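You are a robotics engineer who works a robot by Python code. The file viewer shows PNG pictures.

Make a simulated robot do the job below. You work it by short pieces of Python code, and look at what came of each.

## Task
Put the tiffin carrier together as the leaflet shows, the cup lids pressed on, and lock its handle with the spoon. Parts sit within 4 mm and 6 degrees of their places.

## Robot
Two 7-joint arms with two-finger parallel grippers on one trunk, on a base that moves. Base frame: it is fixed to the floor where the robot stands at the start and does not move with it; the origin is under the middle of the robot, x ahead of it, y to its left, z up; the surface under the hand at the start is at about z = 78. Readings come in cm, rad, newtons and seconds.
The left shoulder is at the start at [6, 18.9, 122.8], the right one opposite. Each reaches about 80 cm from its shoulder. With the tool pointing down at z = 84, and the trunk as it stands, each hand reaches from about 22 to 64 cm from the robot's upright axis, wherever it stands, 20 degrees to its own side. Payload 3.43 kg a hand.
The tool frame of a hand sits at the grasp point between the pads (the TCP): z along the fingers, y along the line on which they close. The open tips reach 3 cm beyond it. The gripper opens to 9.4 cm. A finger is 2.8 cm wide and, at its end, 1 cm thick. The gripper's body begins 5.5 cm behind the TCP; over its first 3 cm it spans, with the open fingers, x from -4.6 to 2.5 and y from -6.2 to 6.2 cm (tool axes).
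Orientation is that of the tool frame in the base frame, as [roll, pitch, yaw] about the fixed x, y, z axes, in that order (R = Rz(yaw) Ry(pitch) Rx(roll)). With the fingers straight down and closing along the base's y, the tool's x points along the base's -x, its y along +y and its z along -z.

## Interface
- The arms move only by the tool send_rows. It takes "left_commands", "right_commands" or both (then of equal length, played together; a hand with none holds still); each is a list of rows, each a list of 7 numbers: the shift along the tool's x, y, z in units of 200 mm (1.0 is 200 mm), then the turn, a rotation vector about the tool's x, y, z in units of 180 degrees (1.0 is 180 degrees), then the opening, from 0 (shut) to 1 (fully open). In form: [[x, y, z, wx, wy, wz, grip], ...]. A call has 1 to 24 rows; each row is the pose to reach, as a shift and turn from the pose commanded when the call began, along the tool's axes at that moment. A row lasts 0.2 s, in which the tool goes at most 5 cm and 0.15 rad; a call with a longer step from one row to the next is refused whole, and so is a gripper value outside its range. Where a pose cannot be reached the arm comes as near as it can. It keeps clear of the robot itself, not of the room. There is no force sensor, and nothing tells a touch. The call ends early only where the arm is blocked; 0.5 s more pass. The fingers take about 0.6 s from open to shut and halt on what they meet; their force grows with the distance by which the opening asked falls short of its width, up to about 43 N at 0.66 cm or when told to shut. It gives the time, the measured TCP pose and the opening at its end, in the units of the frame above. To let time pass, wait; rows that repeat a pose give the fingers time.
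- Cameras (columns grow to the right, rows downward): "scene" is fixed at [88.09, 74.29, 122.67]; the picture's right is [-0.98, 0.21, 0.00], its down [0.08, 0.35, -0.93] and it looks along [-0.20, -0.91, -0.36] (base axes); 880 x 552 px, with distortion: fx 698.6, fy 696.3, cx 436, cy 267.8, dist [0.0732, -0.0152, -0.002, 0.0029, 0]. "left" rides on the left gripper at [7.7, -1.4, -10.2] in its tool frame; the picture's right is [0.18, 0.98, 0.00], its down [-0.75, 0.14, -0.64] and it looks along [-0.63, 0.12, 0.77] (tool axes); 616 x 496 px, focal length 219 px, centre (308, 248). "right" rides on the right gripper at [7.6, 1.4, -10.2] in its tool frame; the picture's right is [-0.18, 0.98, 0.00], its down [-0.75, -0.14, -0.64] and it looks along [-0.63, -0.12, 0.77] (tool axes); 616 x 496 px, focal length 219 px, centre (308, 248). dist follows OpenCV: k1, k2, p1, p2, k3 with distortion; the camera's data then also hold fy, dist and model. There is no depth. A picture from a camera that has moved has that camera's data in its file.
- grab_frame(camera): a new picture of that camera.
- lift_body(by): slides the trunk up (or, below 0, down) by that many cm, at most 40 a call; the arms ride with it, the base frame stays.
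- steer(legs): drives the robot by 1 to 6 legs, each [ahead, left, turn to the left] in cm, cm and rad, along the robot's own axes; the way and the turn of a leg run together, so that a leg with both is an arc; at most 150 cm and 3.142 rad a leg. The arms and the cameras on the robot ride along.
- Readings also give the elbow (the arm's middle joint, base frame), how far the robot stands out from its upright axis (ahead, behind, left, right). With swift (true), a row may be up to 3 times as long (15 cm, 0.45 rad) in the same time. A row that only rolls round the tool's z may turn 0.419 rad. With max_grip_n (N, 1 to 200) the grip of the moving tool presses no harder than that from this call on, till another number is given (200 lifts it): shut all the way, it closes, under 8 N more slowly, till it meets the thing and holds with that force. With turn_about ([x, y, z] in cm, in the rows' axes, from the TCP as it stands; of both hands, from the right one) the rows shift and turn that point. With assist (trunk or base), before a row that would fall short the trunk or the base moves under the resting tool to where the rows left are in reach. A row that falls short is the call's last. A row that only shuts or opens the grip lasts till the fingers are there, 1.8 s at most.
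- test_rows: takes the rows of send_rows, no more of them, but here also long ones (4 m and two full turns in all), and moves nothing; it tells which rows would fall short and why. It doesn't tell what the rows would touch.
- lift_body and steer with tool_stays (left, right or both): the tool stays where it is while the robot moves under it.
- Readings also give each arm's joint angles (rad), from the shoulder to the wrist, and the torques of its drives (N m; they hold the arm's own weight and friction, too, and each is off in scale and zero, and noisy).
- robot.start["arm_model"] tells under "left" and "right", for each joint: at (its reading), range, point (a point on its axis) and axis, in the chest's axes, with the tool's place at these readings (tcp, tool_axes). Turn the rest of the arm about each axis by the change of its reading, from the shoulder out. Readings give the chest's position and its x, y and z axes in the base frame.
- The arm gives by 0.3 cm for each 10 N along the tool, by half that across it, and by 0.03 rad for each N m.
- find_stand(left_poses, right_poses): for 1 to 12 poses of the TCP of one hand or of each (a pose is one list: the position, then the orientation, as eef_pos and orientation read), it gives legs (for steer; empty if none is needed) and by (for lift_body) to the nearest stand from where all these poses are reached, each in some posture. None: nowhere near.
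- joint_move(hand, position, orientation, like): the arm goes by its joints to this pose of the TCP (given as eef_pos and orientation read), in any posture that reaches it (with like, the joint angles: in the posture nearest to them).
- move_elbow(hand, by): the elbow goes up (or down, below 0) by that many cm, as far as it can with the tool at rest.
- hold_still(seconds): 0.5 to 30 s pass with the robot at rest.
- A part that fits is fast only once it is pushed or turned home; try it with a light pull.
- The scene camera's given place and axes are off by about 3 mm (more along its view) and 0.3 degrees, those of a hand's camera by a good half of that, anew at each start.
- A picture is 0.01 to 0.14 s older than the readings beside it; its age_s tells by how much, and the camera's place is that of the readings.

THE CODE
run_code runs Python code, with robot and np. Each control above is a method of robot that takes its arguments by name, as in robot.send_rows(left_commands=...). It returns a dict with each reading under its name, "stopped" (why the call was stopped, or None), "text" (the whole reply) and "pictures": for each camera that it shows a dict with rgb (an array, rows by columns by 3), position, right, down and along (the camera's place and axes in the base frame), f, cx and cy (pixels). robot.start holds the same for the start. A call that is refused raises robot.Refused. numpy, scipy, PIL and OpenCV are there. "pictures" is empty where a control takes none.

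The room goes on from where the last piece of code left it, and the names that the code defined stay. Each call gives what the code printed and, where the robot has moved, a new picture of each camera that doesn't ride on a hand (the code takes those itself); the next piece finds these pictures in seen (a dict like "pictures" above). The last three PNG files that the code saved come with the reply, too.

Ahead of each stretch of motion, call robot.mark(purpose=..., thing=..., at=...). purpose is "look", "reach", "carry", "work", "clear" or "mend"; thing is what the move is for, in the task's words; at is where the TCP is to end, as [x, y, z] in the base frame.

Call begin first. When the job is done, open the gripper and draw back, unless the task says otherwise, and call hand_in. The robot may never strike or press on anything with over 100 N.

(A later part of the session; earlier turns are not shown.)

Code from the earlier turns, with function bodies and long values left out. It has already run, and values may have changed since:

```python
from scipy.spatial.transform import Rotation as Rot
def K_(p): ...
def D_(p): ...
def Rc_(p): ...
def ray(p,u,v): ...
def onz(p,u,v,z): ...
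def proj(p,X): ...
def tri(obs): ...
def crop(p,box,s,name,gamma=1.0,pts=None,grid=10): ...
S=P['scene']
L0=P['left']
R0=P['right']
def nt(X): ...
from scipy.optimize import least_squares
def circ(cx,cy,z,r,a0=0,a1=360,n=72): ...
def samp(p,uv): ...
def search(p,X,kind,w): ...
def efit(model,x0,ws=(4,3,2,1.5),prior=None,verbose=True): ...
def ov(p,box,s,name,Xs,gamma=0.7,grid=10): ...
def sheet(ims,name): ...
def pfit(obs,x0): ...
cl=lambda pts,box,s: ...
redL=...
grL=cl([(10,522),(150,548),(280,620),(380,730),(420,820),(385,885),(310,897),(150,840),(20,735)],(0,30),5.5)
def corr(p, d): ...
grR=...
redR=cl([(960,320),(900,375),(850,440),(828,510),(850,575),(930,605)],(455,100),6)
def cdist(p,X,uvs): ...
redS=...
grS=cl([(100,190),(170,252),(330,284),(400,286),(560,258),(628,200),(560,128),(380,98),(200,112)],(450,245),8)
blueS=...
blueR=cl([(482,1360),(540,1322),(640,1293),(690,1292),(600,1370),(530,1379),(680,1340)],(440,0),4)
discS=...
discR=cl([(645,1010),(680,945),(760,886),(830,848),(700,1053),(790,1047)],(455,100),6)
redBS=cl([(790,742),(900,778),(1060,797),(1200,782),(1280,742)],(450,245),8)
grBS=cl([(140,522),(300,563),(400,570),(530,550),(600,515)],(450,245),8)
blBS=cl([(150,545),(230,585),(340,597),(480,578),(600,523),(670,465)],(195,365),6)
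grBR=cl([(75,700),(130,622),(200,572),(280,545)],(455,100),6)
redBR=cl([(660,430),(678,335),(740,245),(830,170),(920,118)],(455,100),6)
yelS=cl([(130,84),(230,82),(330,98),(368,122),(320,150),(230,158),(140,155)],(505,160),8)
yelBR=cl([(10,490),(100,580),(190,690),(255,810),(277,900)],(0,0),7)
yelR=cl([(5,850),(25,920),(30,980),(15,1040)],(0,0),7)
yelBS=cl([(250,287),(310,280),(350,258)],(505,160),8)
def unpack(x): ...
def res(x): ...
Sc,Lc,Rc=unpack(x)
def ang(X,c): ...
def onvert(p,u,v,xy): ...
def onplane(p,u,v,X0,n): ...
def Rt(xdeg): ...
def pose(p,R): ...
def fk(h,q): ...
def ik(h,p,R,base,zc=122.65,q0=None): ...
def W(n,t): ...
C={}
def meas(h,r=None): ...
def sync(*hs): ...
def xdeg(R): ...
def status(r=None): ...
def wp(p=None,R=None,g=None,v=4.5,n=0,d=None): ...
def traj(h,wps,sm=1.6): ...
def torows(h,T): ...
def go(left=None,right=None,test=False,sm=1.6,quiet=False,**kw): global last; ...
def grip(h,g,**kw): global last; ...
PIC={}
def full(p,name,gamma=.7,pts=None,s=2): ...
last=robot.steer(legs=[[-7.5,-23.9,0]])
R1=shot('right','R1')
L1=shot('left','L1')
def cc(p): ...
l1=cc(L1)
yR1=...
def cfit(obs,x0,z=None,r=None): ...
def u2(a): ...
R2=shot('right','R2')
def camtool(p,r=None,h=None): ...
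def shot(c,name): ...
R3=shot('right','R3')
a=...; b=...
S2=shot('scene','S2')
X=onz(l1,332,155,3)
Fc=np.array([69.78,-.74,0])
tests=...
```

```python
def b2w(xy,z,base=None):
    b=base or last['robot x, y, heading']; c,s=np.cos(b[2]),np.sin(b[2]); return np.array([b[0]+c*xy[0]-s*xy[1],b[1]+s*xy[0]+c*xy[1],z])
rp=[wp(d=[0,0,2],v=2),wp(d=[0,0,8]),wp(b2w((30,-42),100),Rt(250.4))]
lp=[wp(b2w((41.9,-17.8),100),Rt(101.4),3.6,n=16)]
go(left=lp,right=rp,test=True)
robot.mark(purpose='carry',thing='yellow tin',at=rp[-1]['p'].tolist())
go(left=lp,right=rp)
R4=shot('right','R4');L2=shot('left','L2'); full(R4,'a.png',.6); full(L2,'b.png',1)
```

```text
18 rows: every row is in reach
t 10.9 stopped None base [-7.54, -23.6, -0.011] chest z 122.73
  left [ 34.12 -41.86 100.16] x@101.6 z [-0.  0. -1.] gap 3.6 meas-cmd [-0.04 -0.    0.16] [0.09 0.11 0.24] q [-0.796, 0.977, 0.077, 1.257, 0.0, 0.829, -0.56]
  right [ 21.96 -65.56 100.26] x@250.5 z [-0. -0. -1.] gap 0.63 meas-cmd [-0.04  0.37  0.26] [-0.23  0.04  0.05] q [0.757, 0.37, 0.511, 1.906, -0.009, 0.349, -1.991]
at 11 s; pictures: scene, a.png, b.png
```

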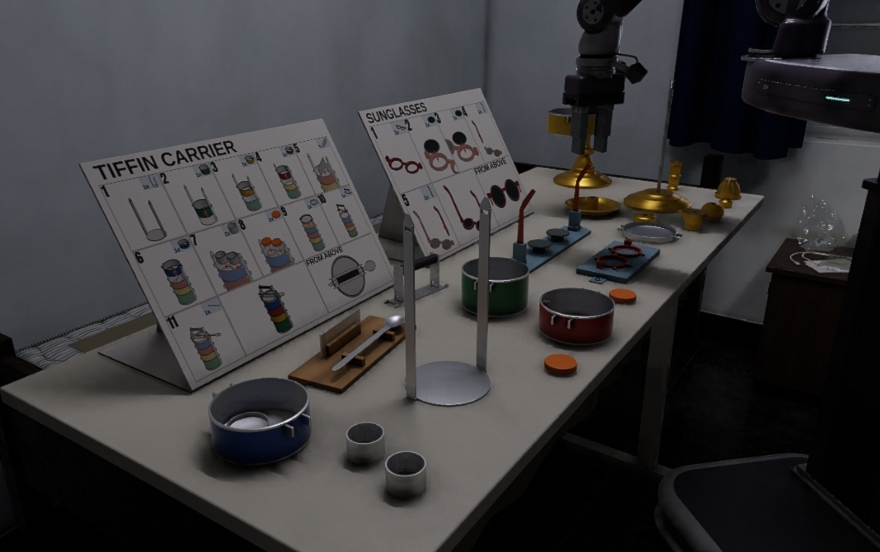

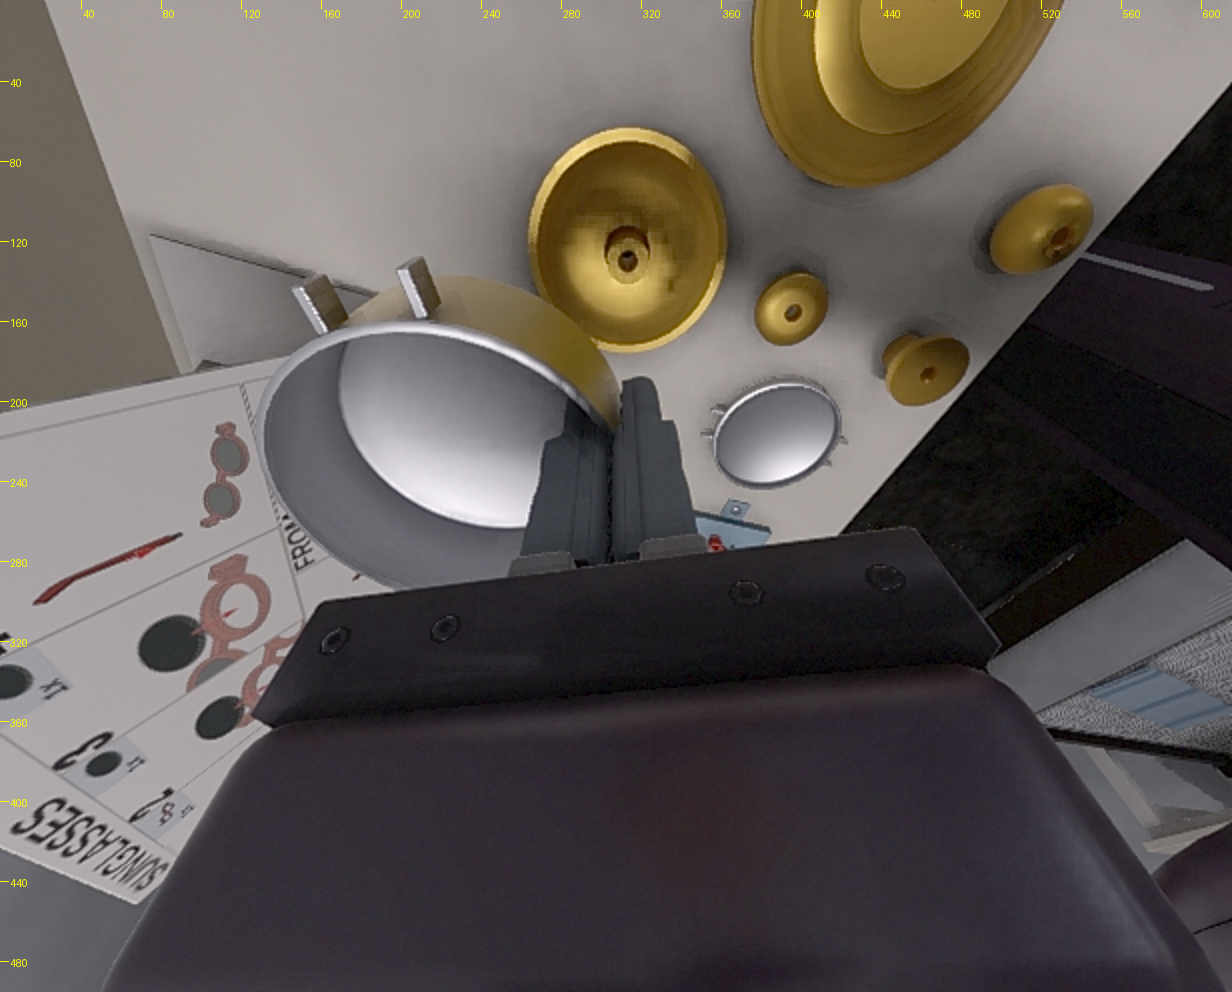

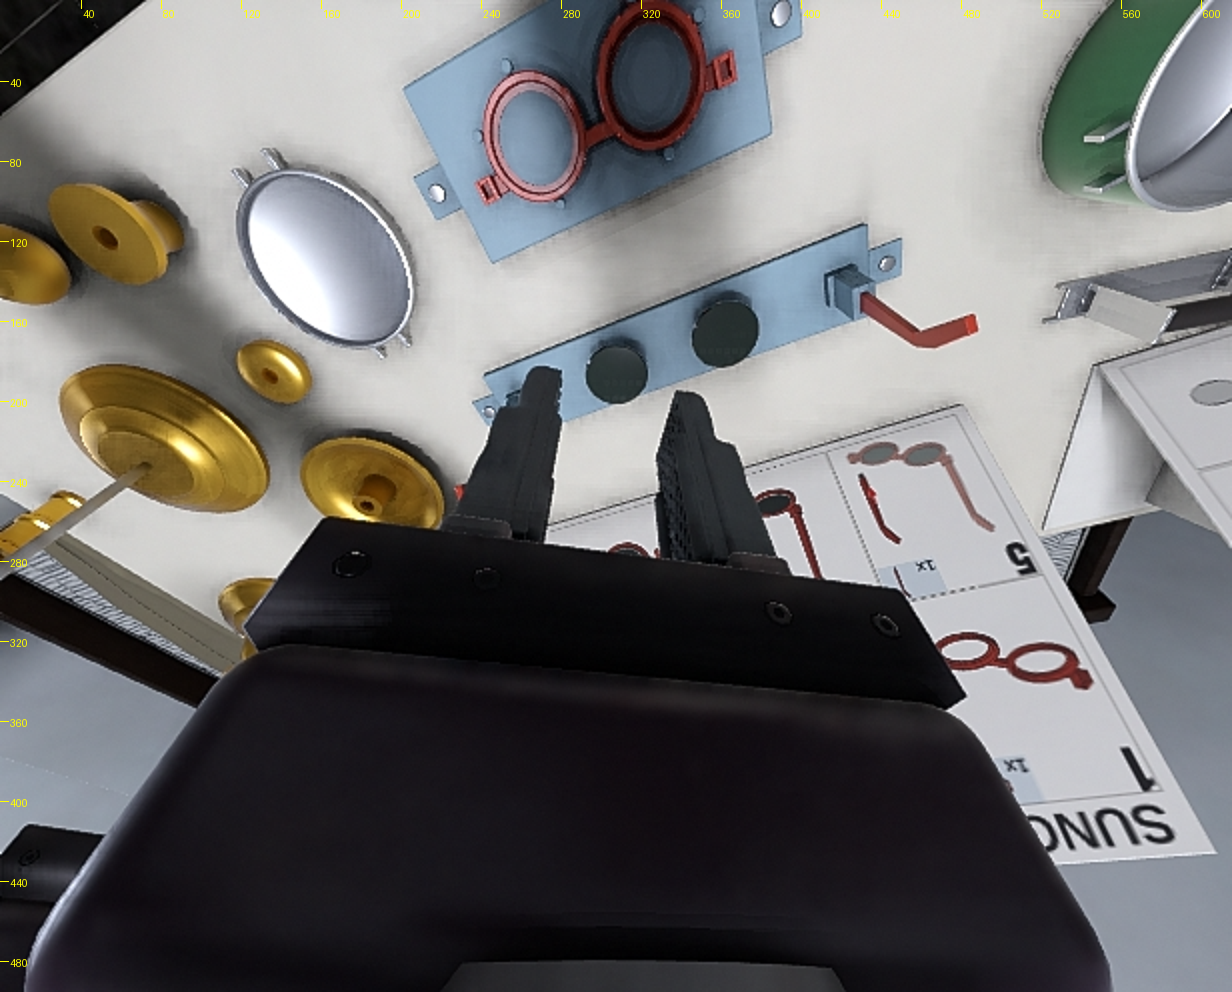

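```python
def leg_to(xy,hd):
    b=last['robot x, y, heading']; th=hd-b[2]; d=np.array(xy)-b[:2]; c,s=np.cos(b[2]),np.sin(b[2]); d=np.array([c*d[0]+s*d[1],-s*d[0]+c*d[1]])
    V=np.array([[np.sin(th),-(1-np.cos(th))],[1-np.cos(th),np.sin(th)]])/th if abs(th)>1e-4 else np.eye(2)
    return list(map(float,np.linalg.solve(V,d)))+[float(th)]
lg=leg_to(W(8.5,42),np.radians(-46)); print(lg,W(8.5,42))
robot.mark(purpose='carry',thing='yellow tin',at=b2w((30,-42),100,[*W(8.5,42),np.radians(-46)]).tolist())
last=robot.steer(legs=[lg]); sync(); status(); print(nt(last['robot x, y, heading']))
R5=shot('right','R5');L3=shot('left','L3'); full(R5,'a.png',.6); full(L3,'b.png',1)
```

```text
[22.18170174118219, 61.741666138307885, -0.7918514559173916] [36.11 23.08]
t 14.9 stopped None base [36.64, 22.81, -0.803] chest z 122.78
  left [ 52.3  -20.17 100.15] x@56.1 z [-0. -0. -1.] gap 3.6 meas-cmd [0. 0. 0.] [0. 0. 0.] q [-0.794, 0.977, 0.077, 1.257, 0.0, 0.829, -0.562]
  right [ 26.88 -28.24 100.28] x@204.8 z [-0. -0. -1.] gap 0.63 meas-cmd [0. 0. 0.] [0. 0. 0.] q [0.756, 0.368, 0.511, 1.908, -0.009, 0.349, -1.99]
[ 9.06 42.2 ]
at 15 s; pictures: scene, a.png, b.png
```

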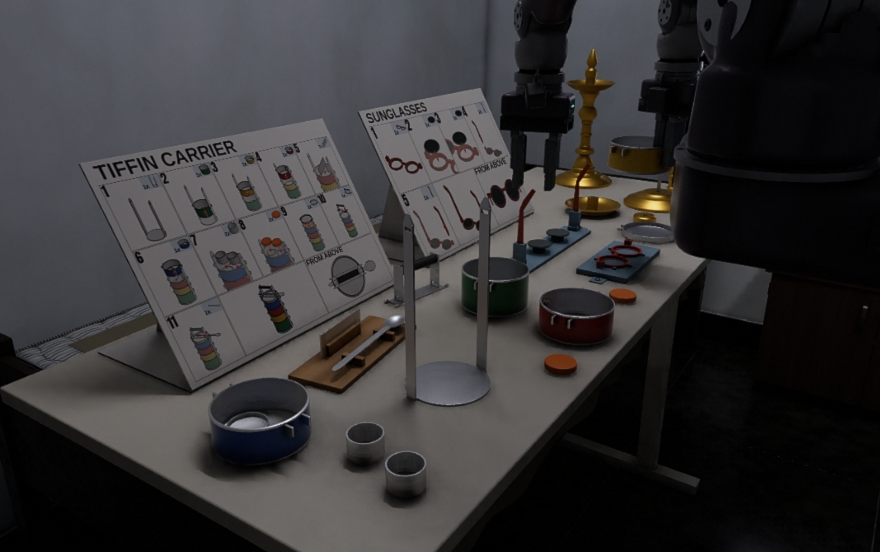

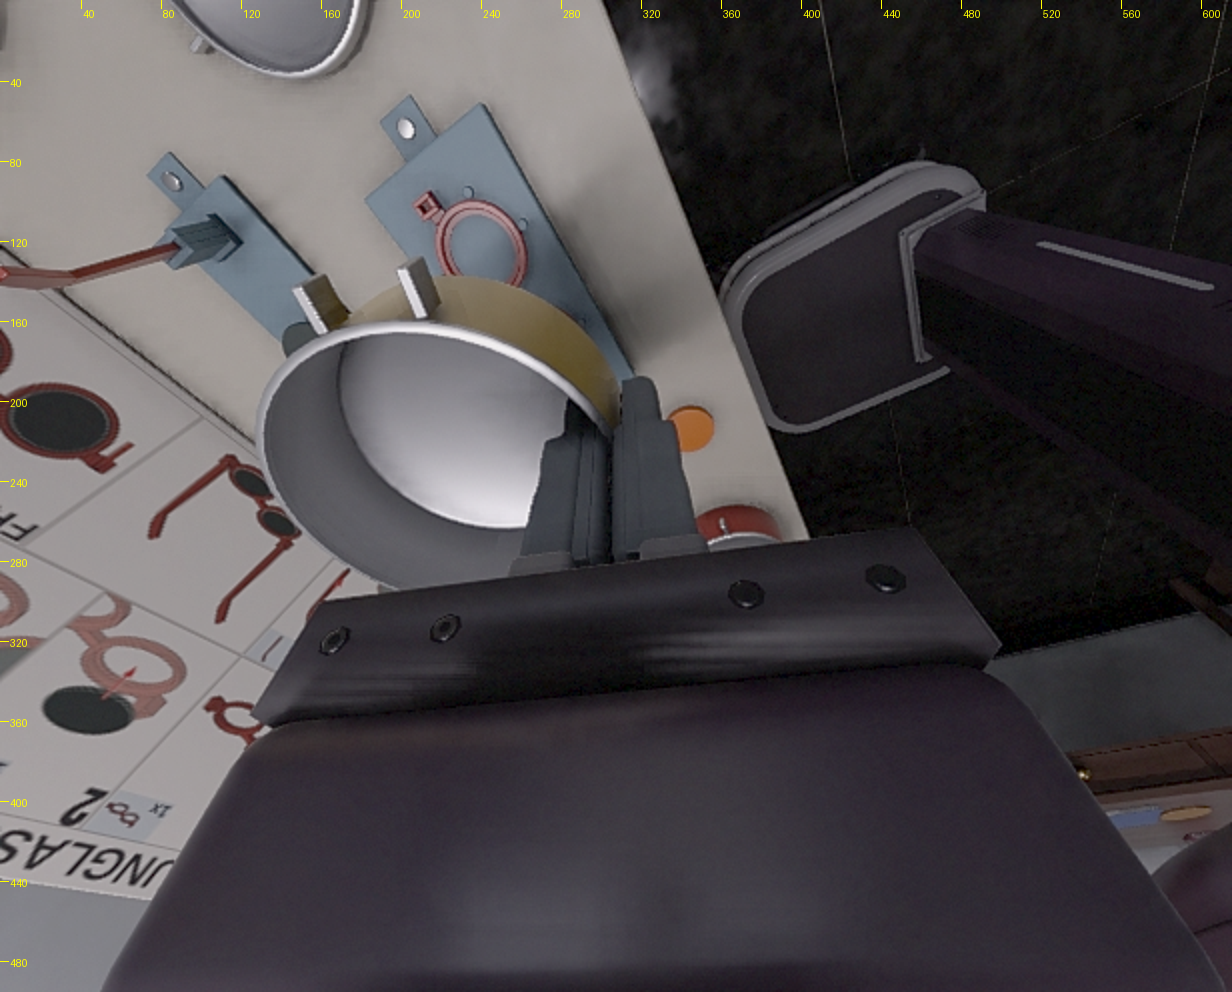

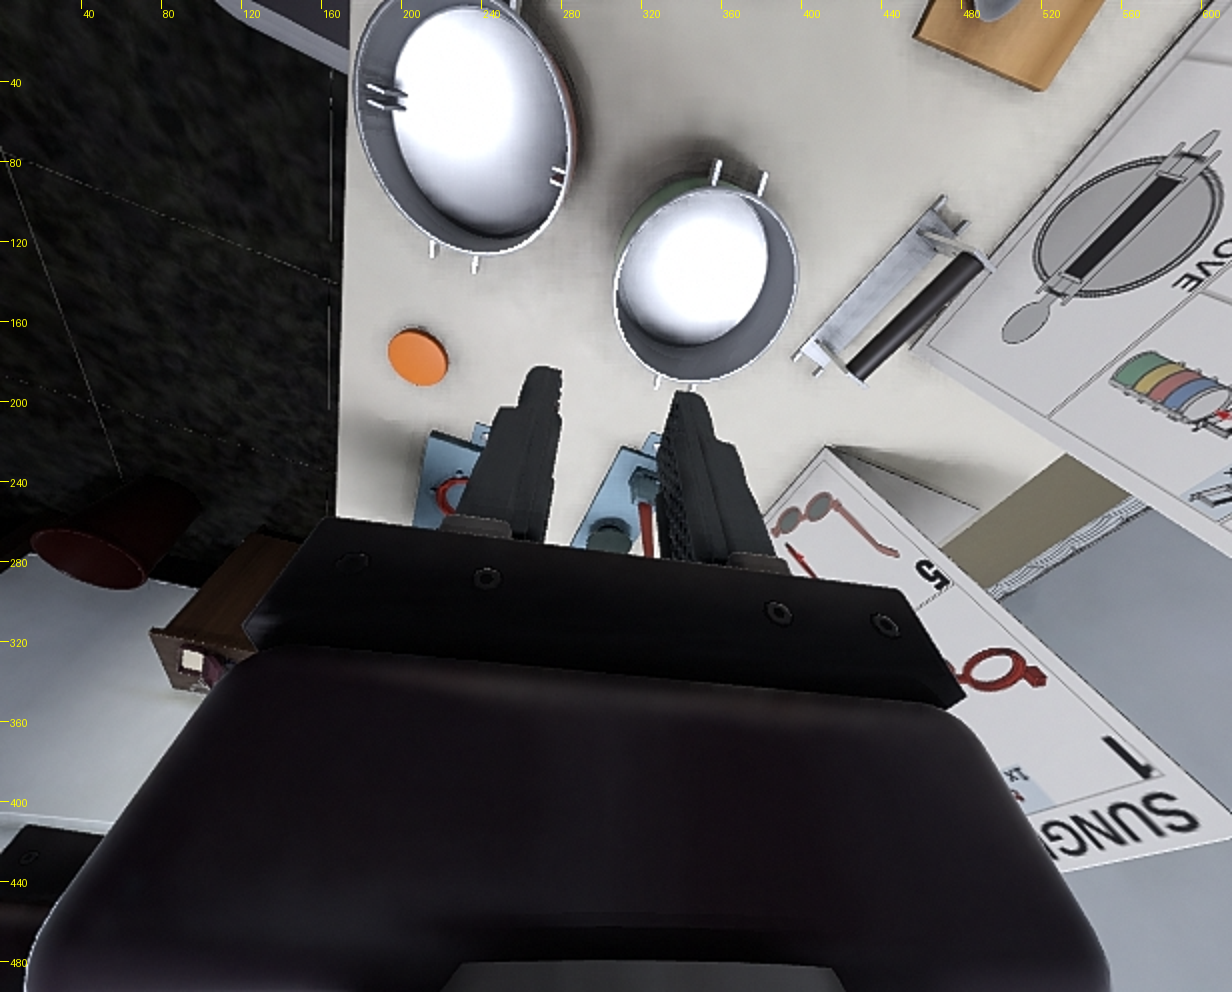

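```python
crop(L3,(295,70,510,205),7,'a.png',1.3)
crop(L3,(168,0,298,200),6.5,'b.png',1.3)
crop(L3,(490,55,616,180),10,'c.png',1.2)
```

```text
at 15 s; pictures: a.png, b.png, c.png
```

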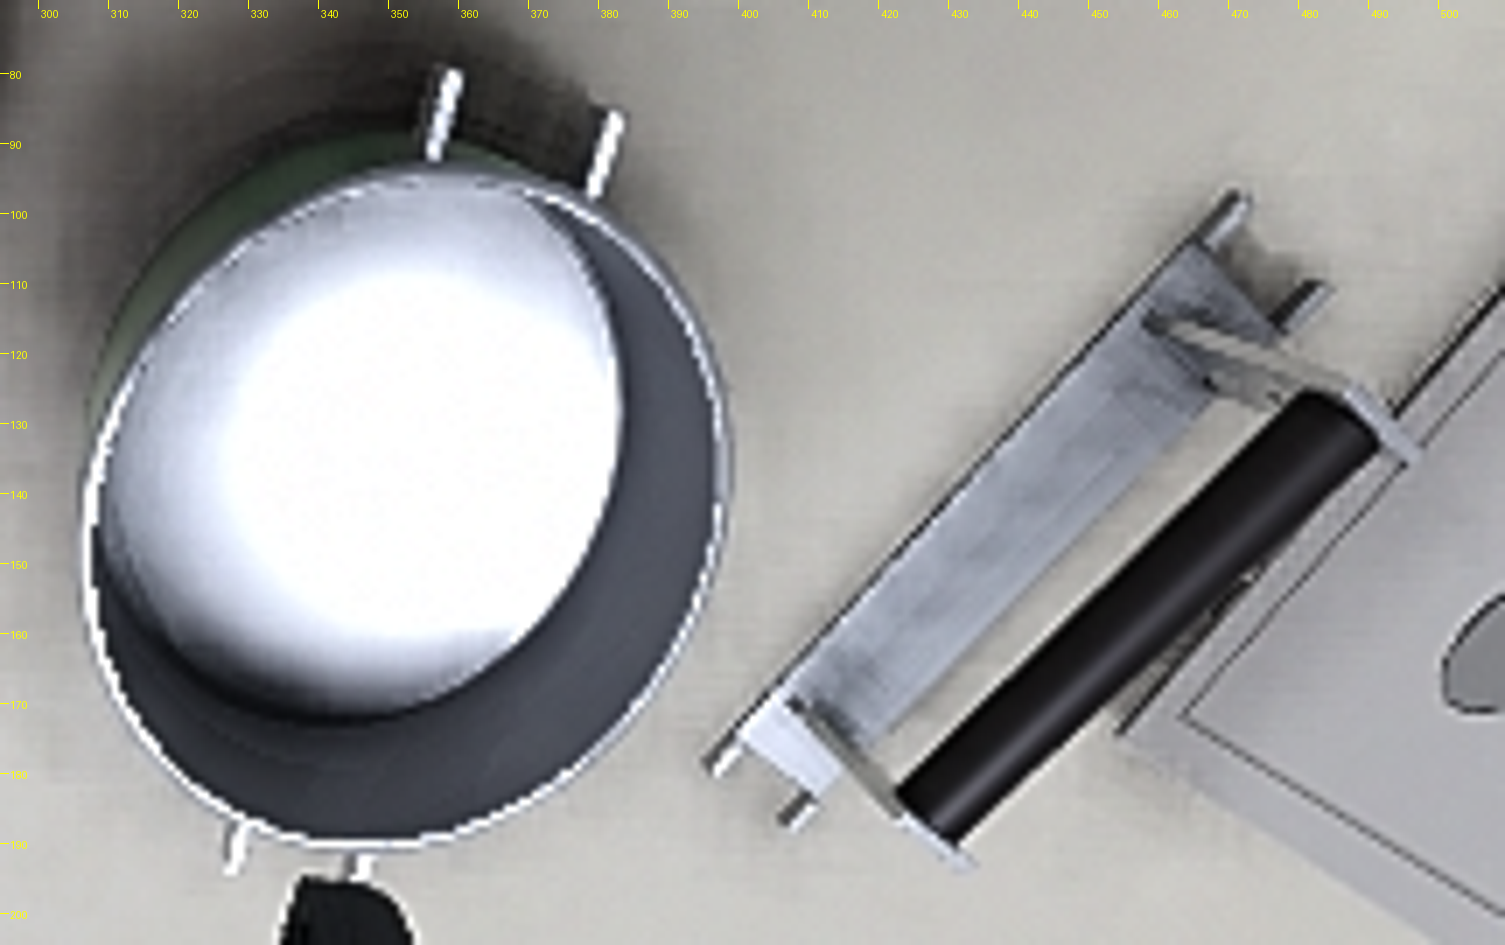

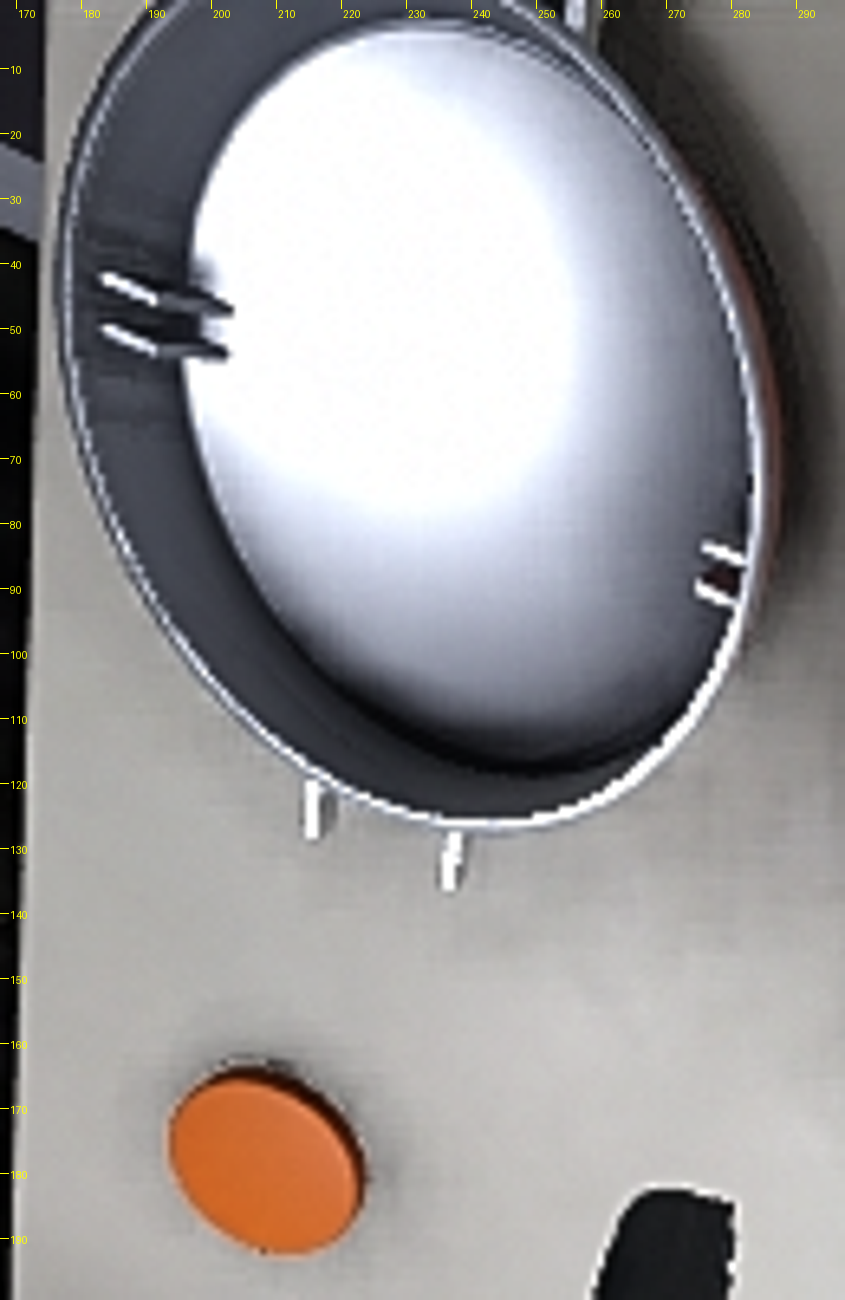

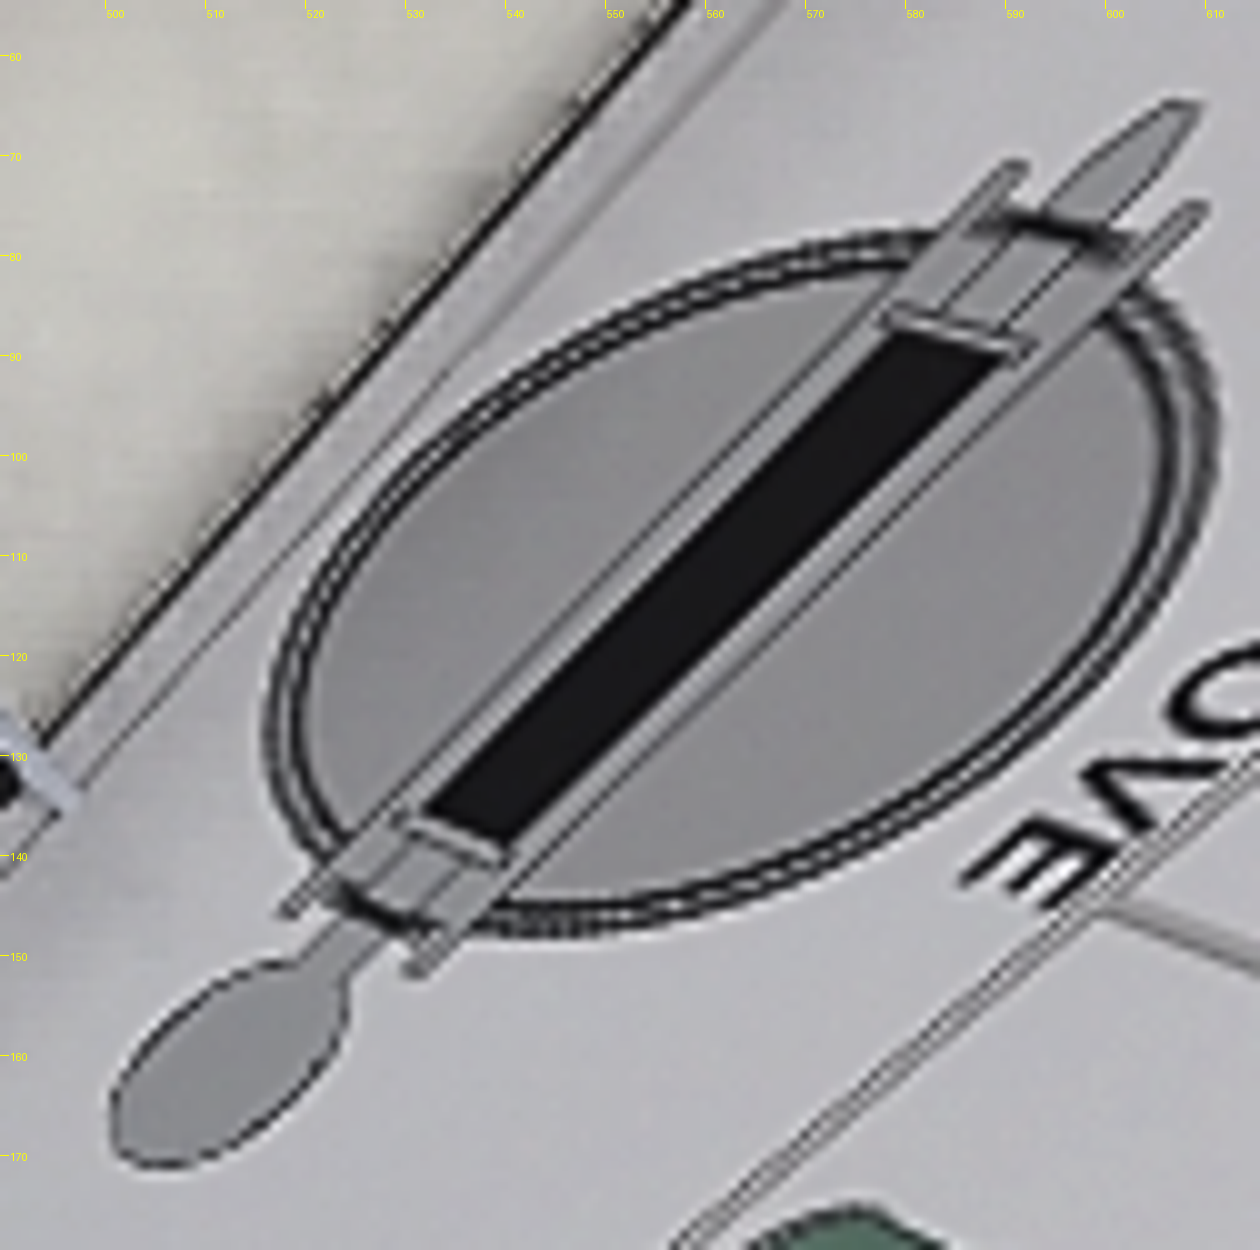

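```python
for p,n,c in((S,'S','scene'),(L0,'L0','left'),(R0,'R0','right')): p['cam']=c; PIC[n]=p
PAR={};PRI={};OBS=[]
def par(n,v,s=None):
    PAR[n]=np.atleast_1d(np.array(v,float))
    if s is not None: PRI[n]=(PAR[n].copy(),np.array(s,float))
par('dscene',np.zeros(6),[.25,.25,.45,.25,.25,.25]);par('dleft',np.zeros(6),[.15]*3+[.15]*3);par('dright',np.zeros(6),[.15]*3+[.15]*3)
def cam(n,Q=None):
    Q=Q or PAR; p=PIC[n]; d=Q['d'+p['cam']]
    if 'n'+n in Q: d=d+Q['n'+n]
    return corr(p,d)
def need(n):
    if PIC[n]['cam']!='scene' and 'n'+n not in PAR: par('n'+n,np.zeros(6),[.08]*3+[.1]*3)
def oc(n,f,uv,s=.5): need(n); OBS.append((n,'c',f,np.array(uv,float),s))
def op(n,f,uv,s=.6): need(n); OBS.append((n,'p',f,np.array(uv,float).reshape(-1,2),s))
def ol(n,f,uv,s=.4): need(n); OBS.append((n,'l',f,np.array(uv,float).reshape(-1,2),s))
def ldist(p,AB,uvs):
    A,B=np.array(AB,float); c=proj(p,A+np.linspace(0,1,40)[:,None]*(B-A)); t=np.gradient(c,axis=0); t/=np.linalg.norm(t,axis=1)[:,None]; n=np.c_[t[:,1],-t[:,0]]
    k=np.linalg.norm(uvs[:,None]-c[None],axis=2).argmin(1); return ((uvs-c[k])*n[k]).sum(1)
def ores(o,Q,cams):
    n,k,f,uv,s=o; p=cams[n]
    if k=='c': return cdist(p,f(Q),uv)/s
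    if k=='l': return ldist(p,f(Q),uv)/s
    return (proj(p,f(Q))-uv).ravel()/s
class Spy(dict):
    def __getitem__(s,k): s.used.add(k); return dict.__getitem__(s,k)
def solve(show=(),fix=()):
    ks=[k for k in PAR if k not in fix]; off=np.cumsum([0]+[len(PAR[k]) for k in ks])
    def un(x): Q=dict(PAR); Q.update({k:x[off[i]:off[i+1]] for i,k in enumerate(ks)}); return Q
    dep=[]
    for o in OBS:
        s=Spy(PAR); s.used={'d'+PIC[o[0]]['cam'],'n'+o[0]}; o[2](s); dep.append(s.used)
    pk=[k for k in ks if k in PRI]; names={o[0] for o in OBS}
    def parts(Q):
        cams={n:cam(n,Q) for n in names}; return cams,[ores(o,Q,cams) for o in OBS]
    def res(x):
        Q=un(x); return np.concatenate(parts(Q)[1]+[(Q[k]-PRI[k][0])/PRI[k][1] for k in pk])
    def jac(x):
        Q=un(x); cams,rs=parts(Q); ro=np.cumsum([0]+[len(r) for r in rs]+[len(Q[k]) for k in pk]); J=np.zeros((ro[-1],len(x)))
        for i,k in enumerate(ks):
            us=[j for j,d in enumerate(dep) if k in d]
            for m in range(len(Q[k])):
                Q2=dict(Q); Q2[k]=Q[k].copy(); Q2[k][m]+=1e-3; c2=dict(cams)
                for n in {OBS[j][0] for j in us}:
                    if k in('n'+n,'d'+PIC[n]['cam']): c2[n]=cam(n,Q2)
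                for j in us: J[ro[j]:ro[j+1],off[i]+m]=(ores(OBS[j],Q2,c2)-rs[j])/1e-3
                if k in pk: J[ro[len(rs)+pk.index(k)]+m,off[i]+m]=1/np.broadcast_to(PRI[k][1],Q[k].shape)[m]
        return J
    r=least_squares(res,np.concatenate([PAR[k] for k in ks]),jac,loss='soft_l1',f_scale=1.5,max_nfev=25)
    PAR.update(un(r.x)); sd=np.sqrt(np.diag(np.linalg.pinv(r.jac.T@r.jac)))
    for k in show: i=ks.index(k); print(k,PAR[k],'+-',sd[off[i]:off[i+1]])
    for j,(o,rr) in enumerate(zip(OBS,parts(PAR)[1])):
        if abs(rr).max()>3.5: print('  bad',j,o[0],o[1],(rr*o[4]).round(1))
par('zt',77.7,.5);par('rr',5.15);par('h',4.5);par('gh',6.2);par('rb',.35,.1)
par('red',[48.36,-11.26,46.8]);par('green',[56.97,-22.61,56]);par('blue',[92.18,6.15,133.3]);par('yel',[28.3,-86.6,145]);par('frame',[69.78,-.74,25]);par('fr',5.36);par('fork',[6.2,1.2,.3])
def rim(k): return lambda Q:circ(Q[k][0],Q[k][1],Q['zt'][0]+Q['gh' if k=='green' else 'h'][0],Q['rr'][0],n=240)
def forkp(k,sg): 
    def f(Q):
        c=Q[k]; a,b,d=Q['fork']; z=Q['zt'][0]+Q['gh' if k=='green' else 'h'][0]-d
        return [np.array([c[0],c[1],z])+s1*a*u2(c[2])+s2*b*u2(c[2]+90) for s1,s2 in sg]
    return f
grL3=cl([(440,180),(540,198),(640,262),(700,360),(723,480),(700,620),(620,745),(490,826),(360,848),(230,810),(130,700),(90,560),(110,420),(180,305),(300,215)],(295,70),7)
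redL3=cl([(150,8),(85,130),(66,280),(85,450),(160,630),(290,765),(400,812),(500,824),(620,782),(720,670),(760,500),(735,310),(680,190),(600,85)],(168,0),6.5)
redL1=cl([(370,188),(500,225),(600,310),(652,430),(640,545),(560,645),(420,688),(280,655),(165,560),(121,420),(150,305),(250,215)],(230,140),9)
for n,k,uv in(('S','red',redS),('L0','red',redL),('R0','red',redR),('L3','red',redL3),('L1','red',redL1),('S','green',grS),('L0','green',grL),('R0','green',grR),('L3','green',grL3),('S','blue',blueS),('R0','blue',blueR),('S','yel',yelS),('R0','yel',yelR),('R1','yel',yR1)): oc(n,rim(k),uv,.6)
disc=lambda Q:circ(Q['frame'][0],Q['frame'][1],Q['zt'][0]+.25,Q['fr'][0],n=240)
oc('S',disc,discS);oc('R0',disc,discR);oc('L1',disc,cl([(540,1135),(570,1070),(620,1030),(760,1003),(860,1045),(918,1135),(895,1205),(560,1190)],(230,140),9))
for n,k,uv in(('S','red',redBS),('R0','red',redBR),('S','green',grBS),('R0','green',grBR),('S','blue',blBS),('S','yel',yelBS),('R0','yel',yelBR)):
    oc(n,(lambda k:lambda Q:circ(Q[k][0],Q[k][1],Q['zt'][0]+Q['rb'][0],Q['rr'][0]+.1,n=240))(k),uv,.8)
op('L3',forkp('green',[(1,1),(1,-1),(-1,1)]),cl([(453,70),(617,112),(231,876)],(295,70),7))
op('L0',forkp('green',[(1,1),(1,-1)]),[(85.3,182.7),(81.8,192)],.8)
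op('S',forkp('green',[(1,-1),(1,1)]),[(474.3,282.5),(490,285.3)],.8)
op('L3',forkp('red',[(-1,1),(-1,-1)]),cl([(312,838),(447,890)],(168,0),6.5))
op('L0',forkp('red',[(-1,1),(-1,-1),(1,1),(1,-1)]),[(53.6,56.8),(46.5,72),(149,143),(141,152.5)],.8)
op('S',forkp('blue',[(1,-1),(1,1),(-1,-1),(-1,1)]),[(292.5,427),(308.7,416.3),(212.3,392.5),(229.5,382.7)],.8)
op('R1',forkp('yel',[(1,1),(1,-1),(-1,1),(-1,-1)]),cl([(536,100),(768,208),(452,1100),(630,1162)],(135,65),9),.8)
def pt(name,obs,z=None):
    X,e=tri([(cam(n),u,v) for n,u,v in obs]); par(name,X)
    for n,u,v in obs: op(n,lambda Q:[Q[name]],[(u,v)],.8)
    print(name,X,e)
h2=lambda n,x,y:(n,x/2-.5,y/2-.5)
pt('bolt1',[('S',596.7,278.5),('R0',509.0,73.2),h2('L1',332,178),h2('L2',780,14)])
pt('bolt2',[h2('L2',437,193),h2('R5',406,128),h2('R4',736,510)])
pt('bolt3',[h2('L2',887,263),h2('L1',289,340)])
pt('bolt4',[h2('R0',475,52),h2('R1',953,145),h2('R5',172,181),h2('L2',489,412)])
pt('boardc',[('S',369,315.2),('L0',115.8,241.8),h2('L3',1040,90)])
solve(show=['dscene','dleft','dright','zt','rr','h','gh','red','green','blue','frame','fr','fork'])
```

```text
bolt1 [ 37.12 -27.75  78.37] [array([3.6, 0. ]), array([-2.1,  2.4]), array([0.5, 1.3]), array([0.6, 3.4])]
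bolt2 [ 22.23 -41.69  78.18] [array([0.9, 1.8]), array([0.9, 1.3]), array([ 1.2, -0.1])]
bolt3 [ 49.97 -34.23  78.63] [array([0.1, 0.1]), array([ 0. , -0.1])]
bolt4 [ 28.07 -55.19  78.48] [array([1.4, 0.6]), array([-0.2, -0.3]), array([ 0.5, -0.1]), array([-0.4,  0.8])]
boardc [ 77.06 -21.17  78.25] [array([2.3, 1. ]), array([1.4, 1. ]), array([1.2, 3.5])]
code20:50: RuntimeWarning: invalid value encountered in sqrt
  PAR.update(un(r.x)); sd=np.sqrt(np.diag(np.linalg.pinv(r.jac.T@r.jac)))
dscene [ 0.05 -0.08  0.59  0.02 -0.25 -0.13] +- [0.19 0.15 0.34 0.06 0.1  0.11]
dleft [ 0.15  0.09  0.03  0.16  0.07 -0.  ] +- [0.09 0.11 0.11 0.13 0.11 0.1 ]
dright [ 0.07  0.14  0.23 -0.04 -0.05 -0.03] +- [0.1  0.12 0.13 0.11 0.09 0.1 ]
zt [77.89] +- [0.14]
rr [5.11] +- [0.02]
h [4.5] +- [0.04]
gh [6.1] +- [0.04]
red [ 48.46 -10.91  46.57] +- [0.07 0.07 0.4 ]
green [ 57.03 -22.3   55.48] +- [0.09 0.08 0.36]
blue [ 92.11   6.43 133.11] +- [0.17 0.16 0.49]
frame [69.79 -0.41 26.99] +- [0.11 0.11  nan]
fr [5.33] +- [0.03]
fork [6.11 1.2  0.28] +- [0.03 0.02 0.04]
at 15 s; pictures: none, as the robot has not moved
```

```python
LOG={'left':[],'right':[]}
def logoff(*hs):
    for h in hs:
        p,R=meas(h); LOG[h].append(np.r_[p-C[h][0],np.degrees(Rot.from_matrix(R@C[h][1].T).as_rotvec())])
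logoff('left','right')
g=PAR['green']; gp=np.array([g[0],g[1],84.0])+5.0*u2(g[2]+90)
robot.mark(purpose='reach',thing='green tin',at=gp.tolist())
go(left=[wp(gp+[0,0,7],Rt(g[2]),2.8),wp(gp+[0,0,3],v=3),wp(gp,v=2)]); logoff('left')
L4=shot('left','L4'); crop(L4,(240,100,540,320),5,'a.png',1.2)
```

```text
t 16.6 stopped None base [36.64, 22.8, -0.803] chest z 122.79
  left [ 52.77 -19.53  83.84] x@55.6 z [ 0.    0.01 -1.  ] gap 2.8 meas-cmd [-0.14 -0.06 -0.16] [ 0.4  -0.02  0.15] q [-0.784, 1.346, 0.136, 1.028, 0.0, 0.634, -0.581]
  right [ 26.74 -28.22 100.21] x@204.8 z [-0. -0. -1.] gap 0.63 meas-cmd [-0.14  0.02 -0.07] [ 0.05 -0.1  -0.  ] q [0.757, 0.37, 0.511, 1.906, -0.007, 0.349, -1.991]
at 17 s; pictures: scene, a.png
```

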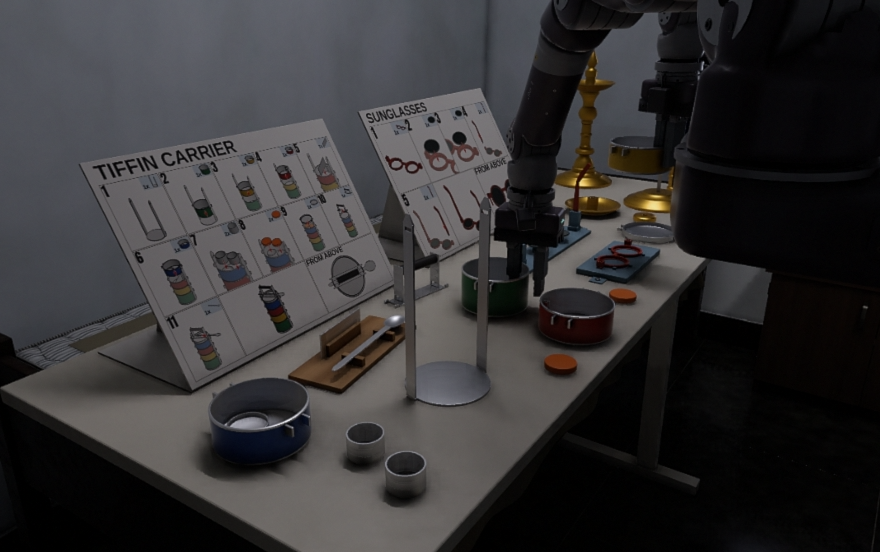

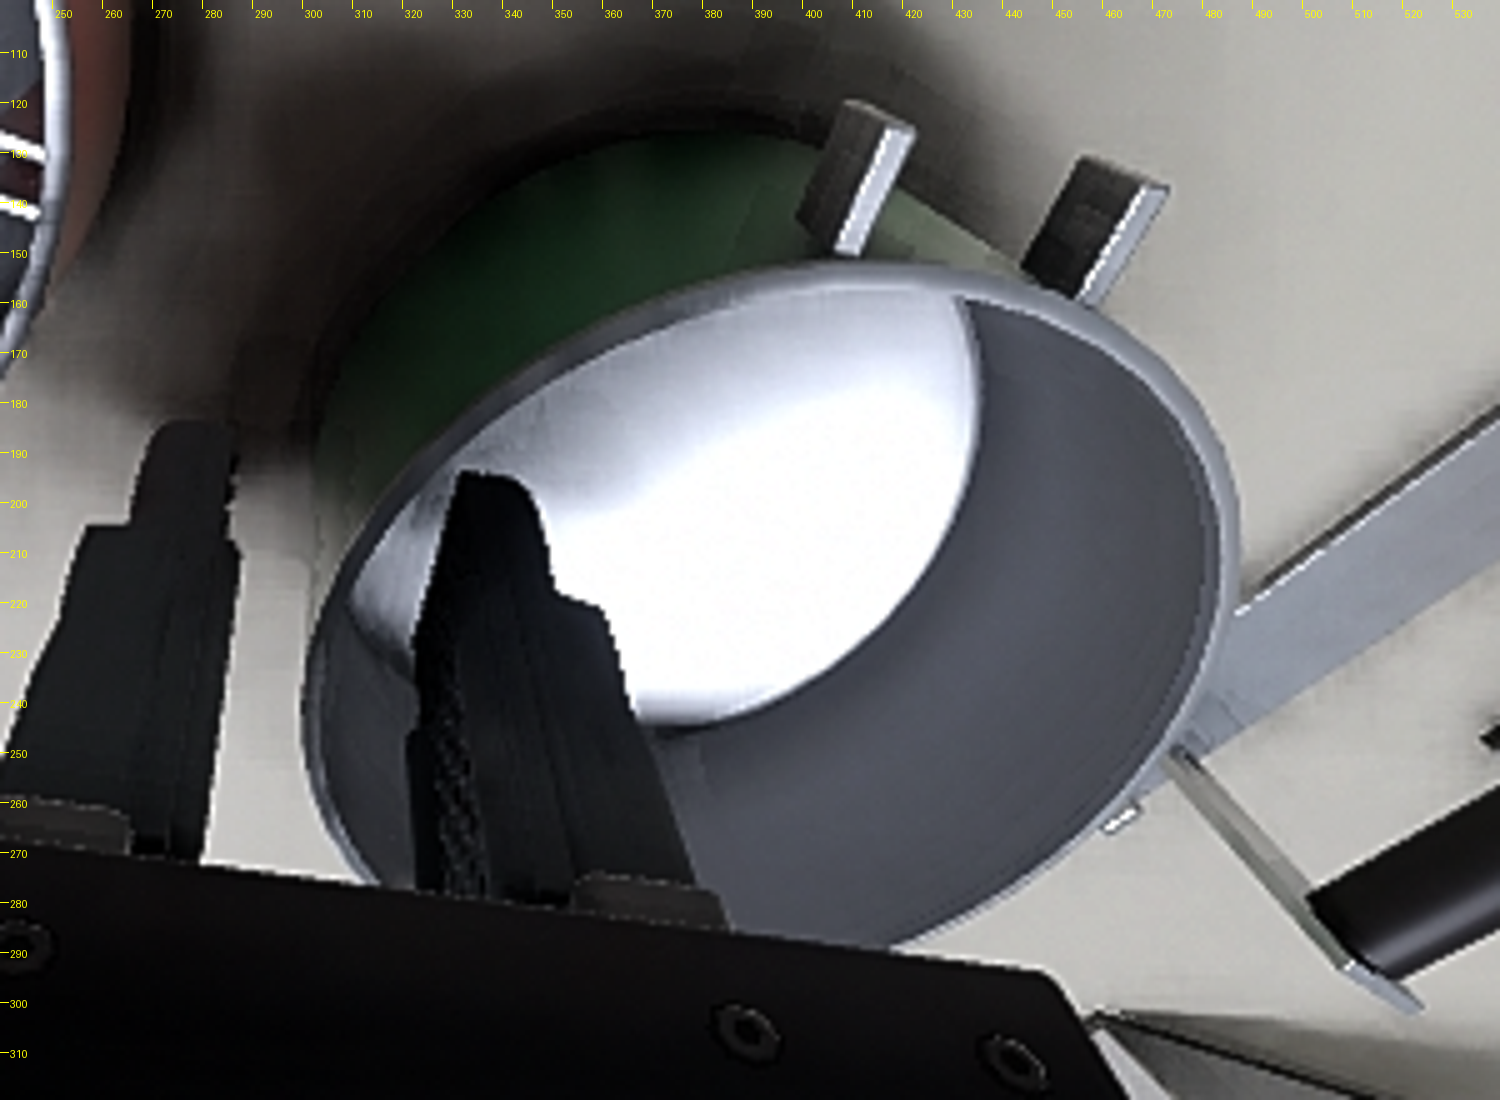

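```python
grip('left',0)
Fc=np.array([69.79,-.41,0]); FA=25.3
hov=Fc+5.0*u2(FA+90)+[0,0,108.7]
robot.mark(purpose='carry',thing='green tin',at=(Fc+5*u2(FA+90)+[0,0,84.3]).tolist())
go(left=[wp(d=[0,0,2],v=2),wp(d=[0,0,13]),wp([57,-11,110.3],Rt(40)),wp(hov+[0,0,1.6],Rt(FA)),wp(hov,v=1.5)]); logoff('left')
L5=shot('left','L5'); S5=shot('scene','S5'); full(L5,'a.png',1); crop(S5,(380,90,540,250),8,'b.png',.6)
```

```text
left gap 0.6 None
t 20.3 stopped None base [36.64, 22.8, -0.803] chest z 122.85
  left [ 67.76   4.32 108.89] x@25.2 z [ 0.    0.01 -1.  ] gap 0.6 meas-cmd [0.11 0.21 0.19] [ 0.31 -0.04 -0.15] q [-0.283, 0.159, 0.33, 2.11, -0.002, 0.548, -1.609]
  right [ 26.75 -28.27 100.19] x@204.8 z [-0. -0. -1.] gap 0.63 meas-cmd [-0.13 -0.03 -0.09] [ 0.05 -0.1  -0.  ] q [0.759, 0.374, 0.51, 1.902, -0.007, 0.351, -1.993]
at 20 s; pictures: scene, a.png, b.png
```

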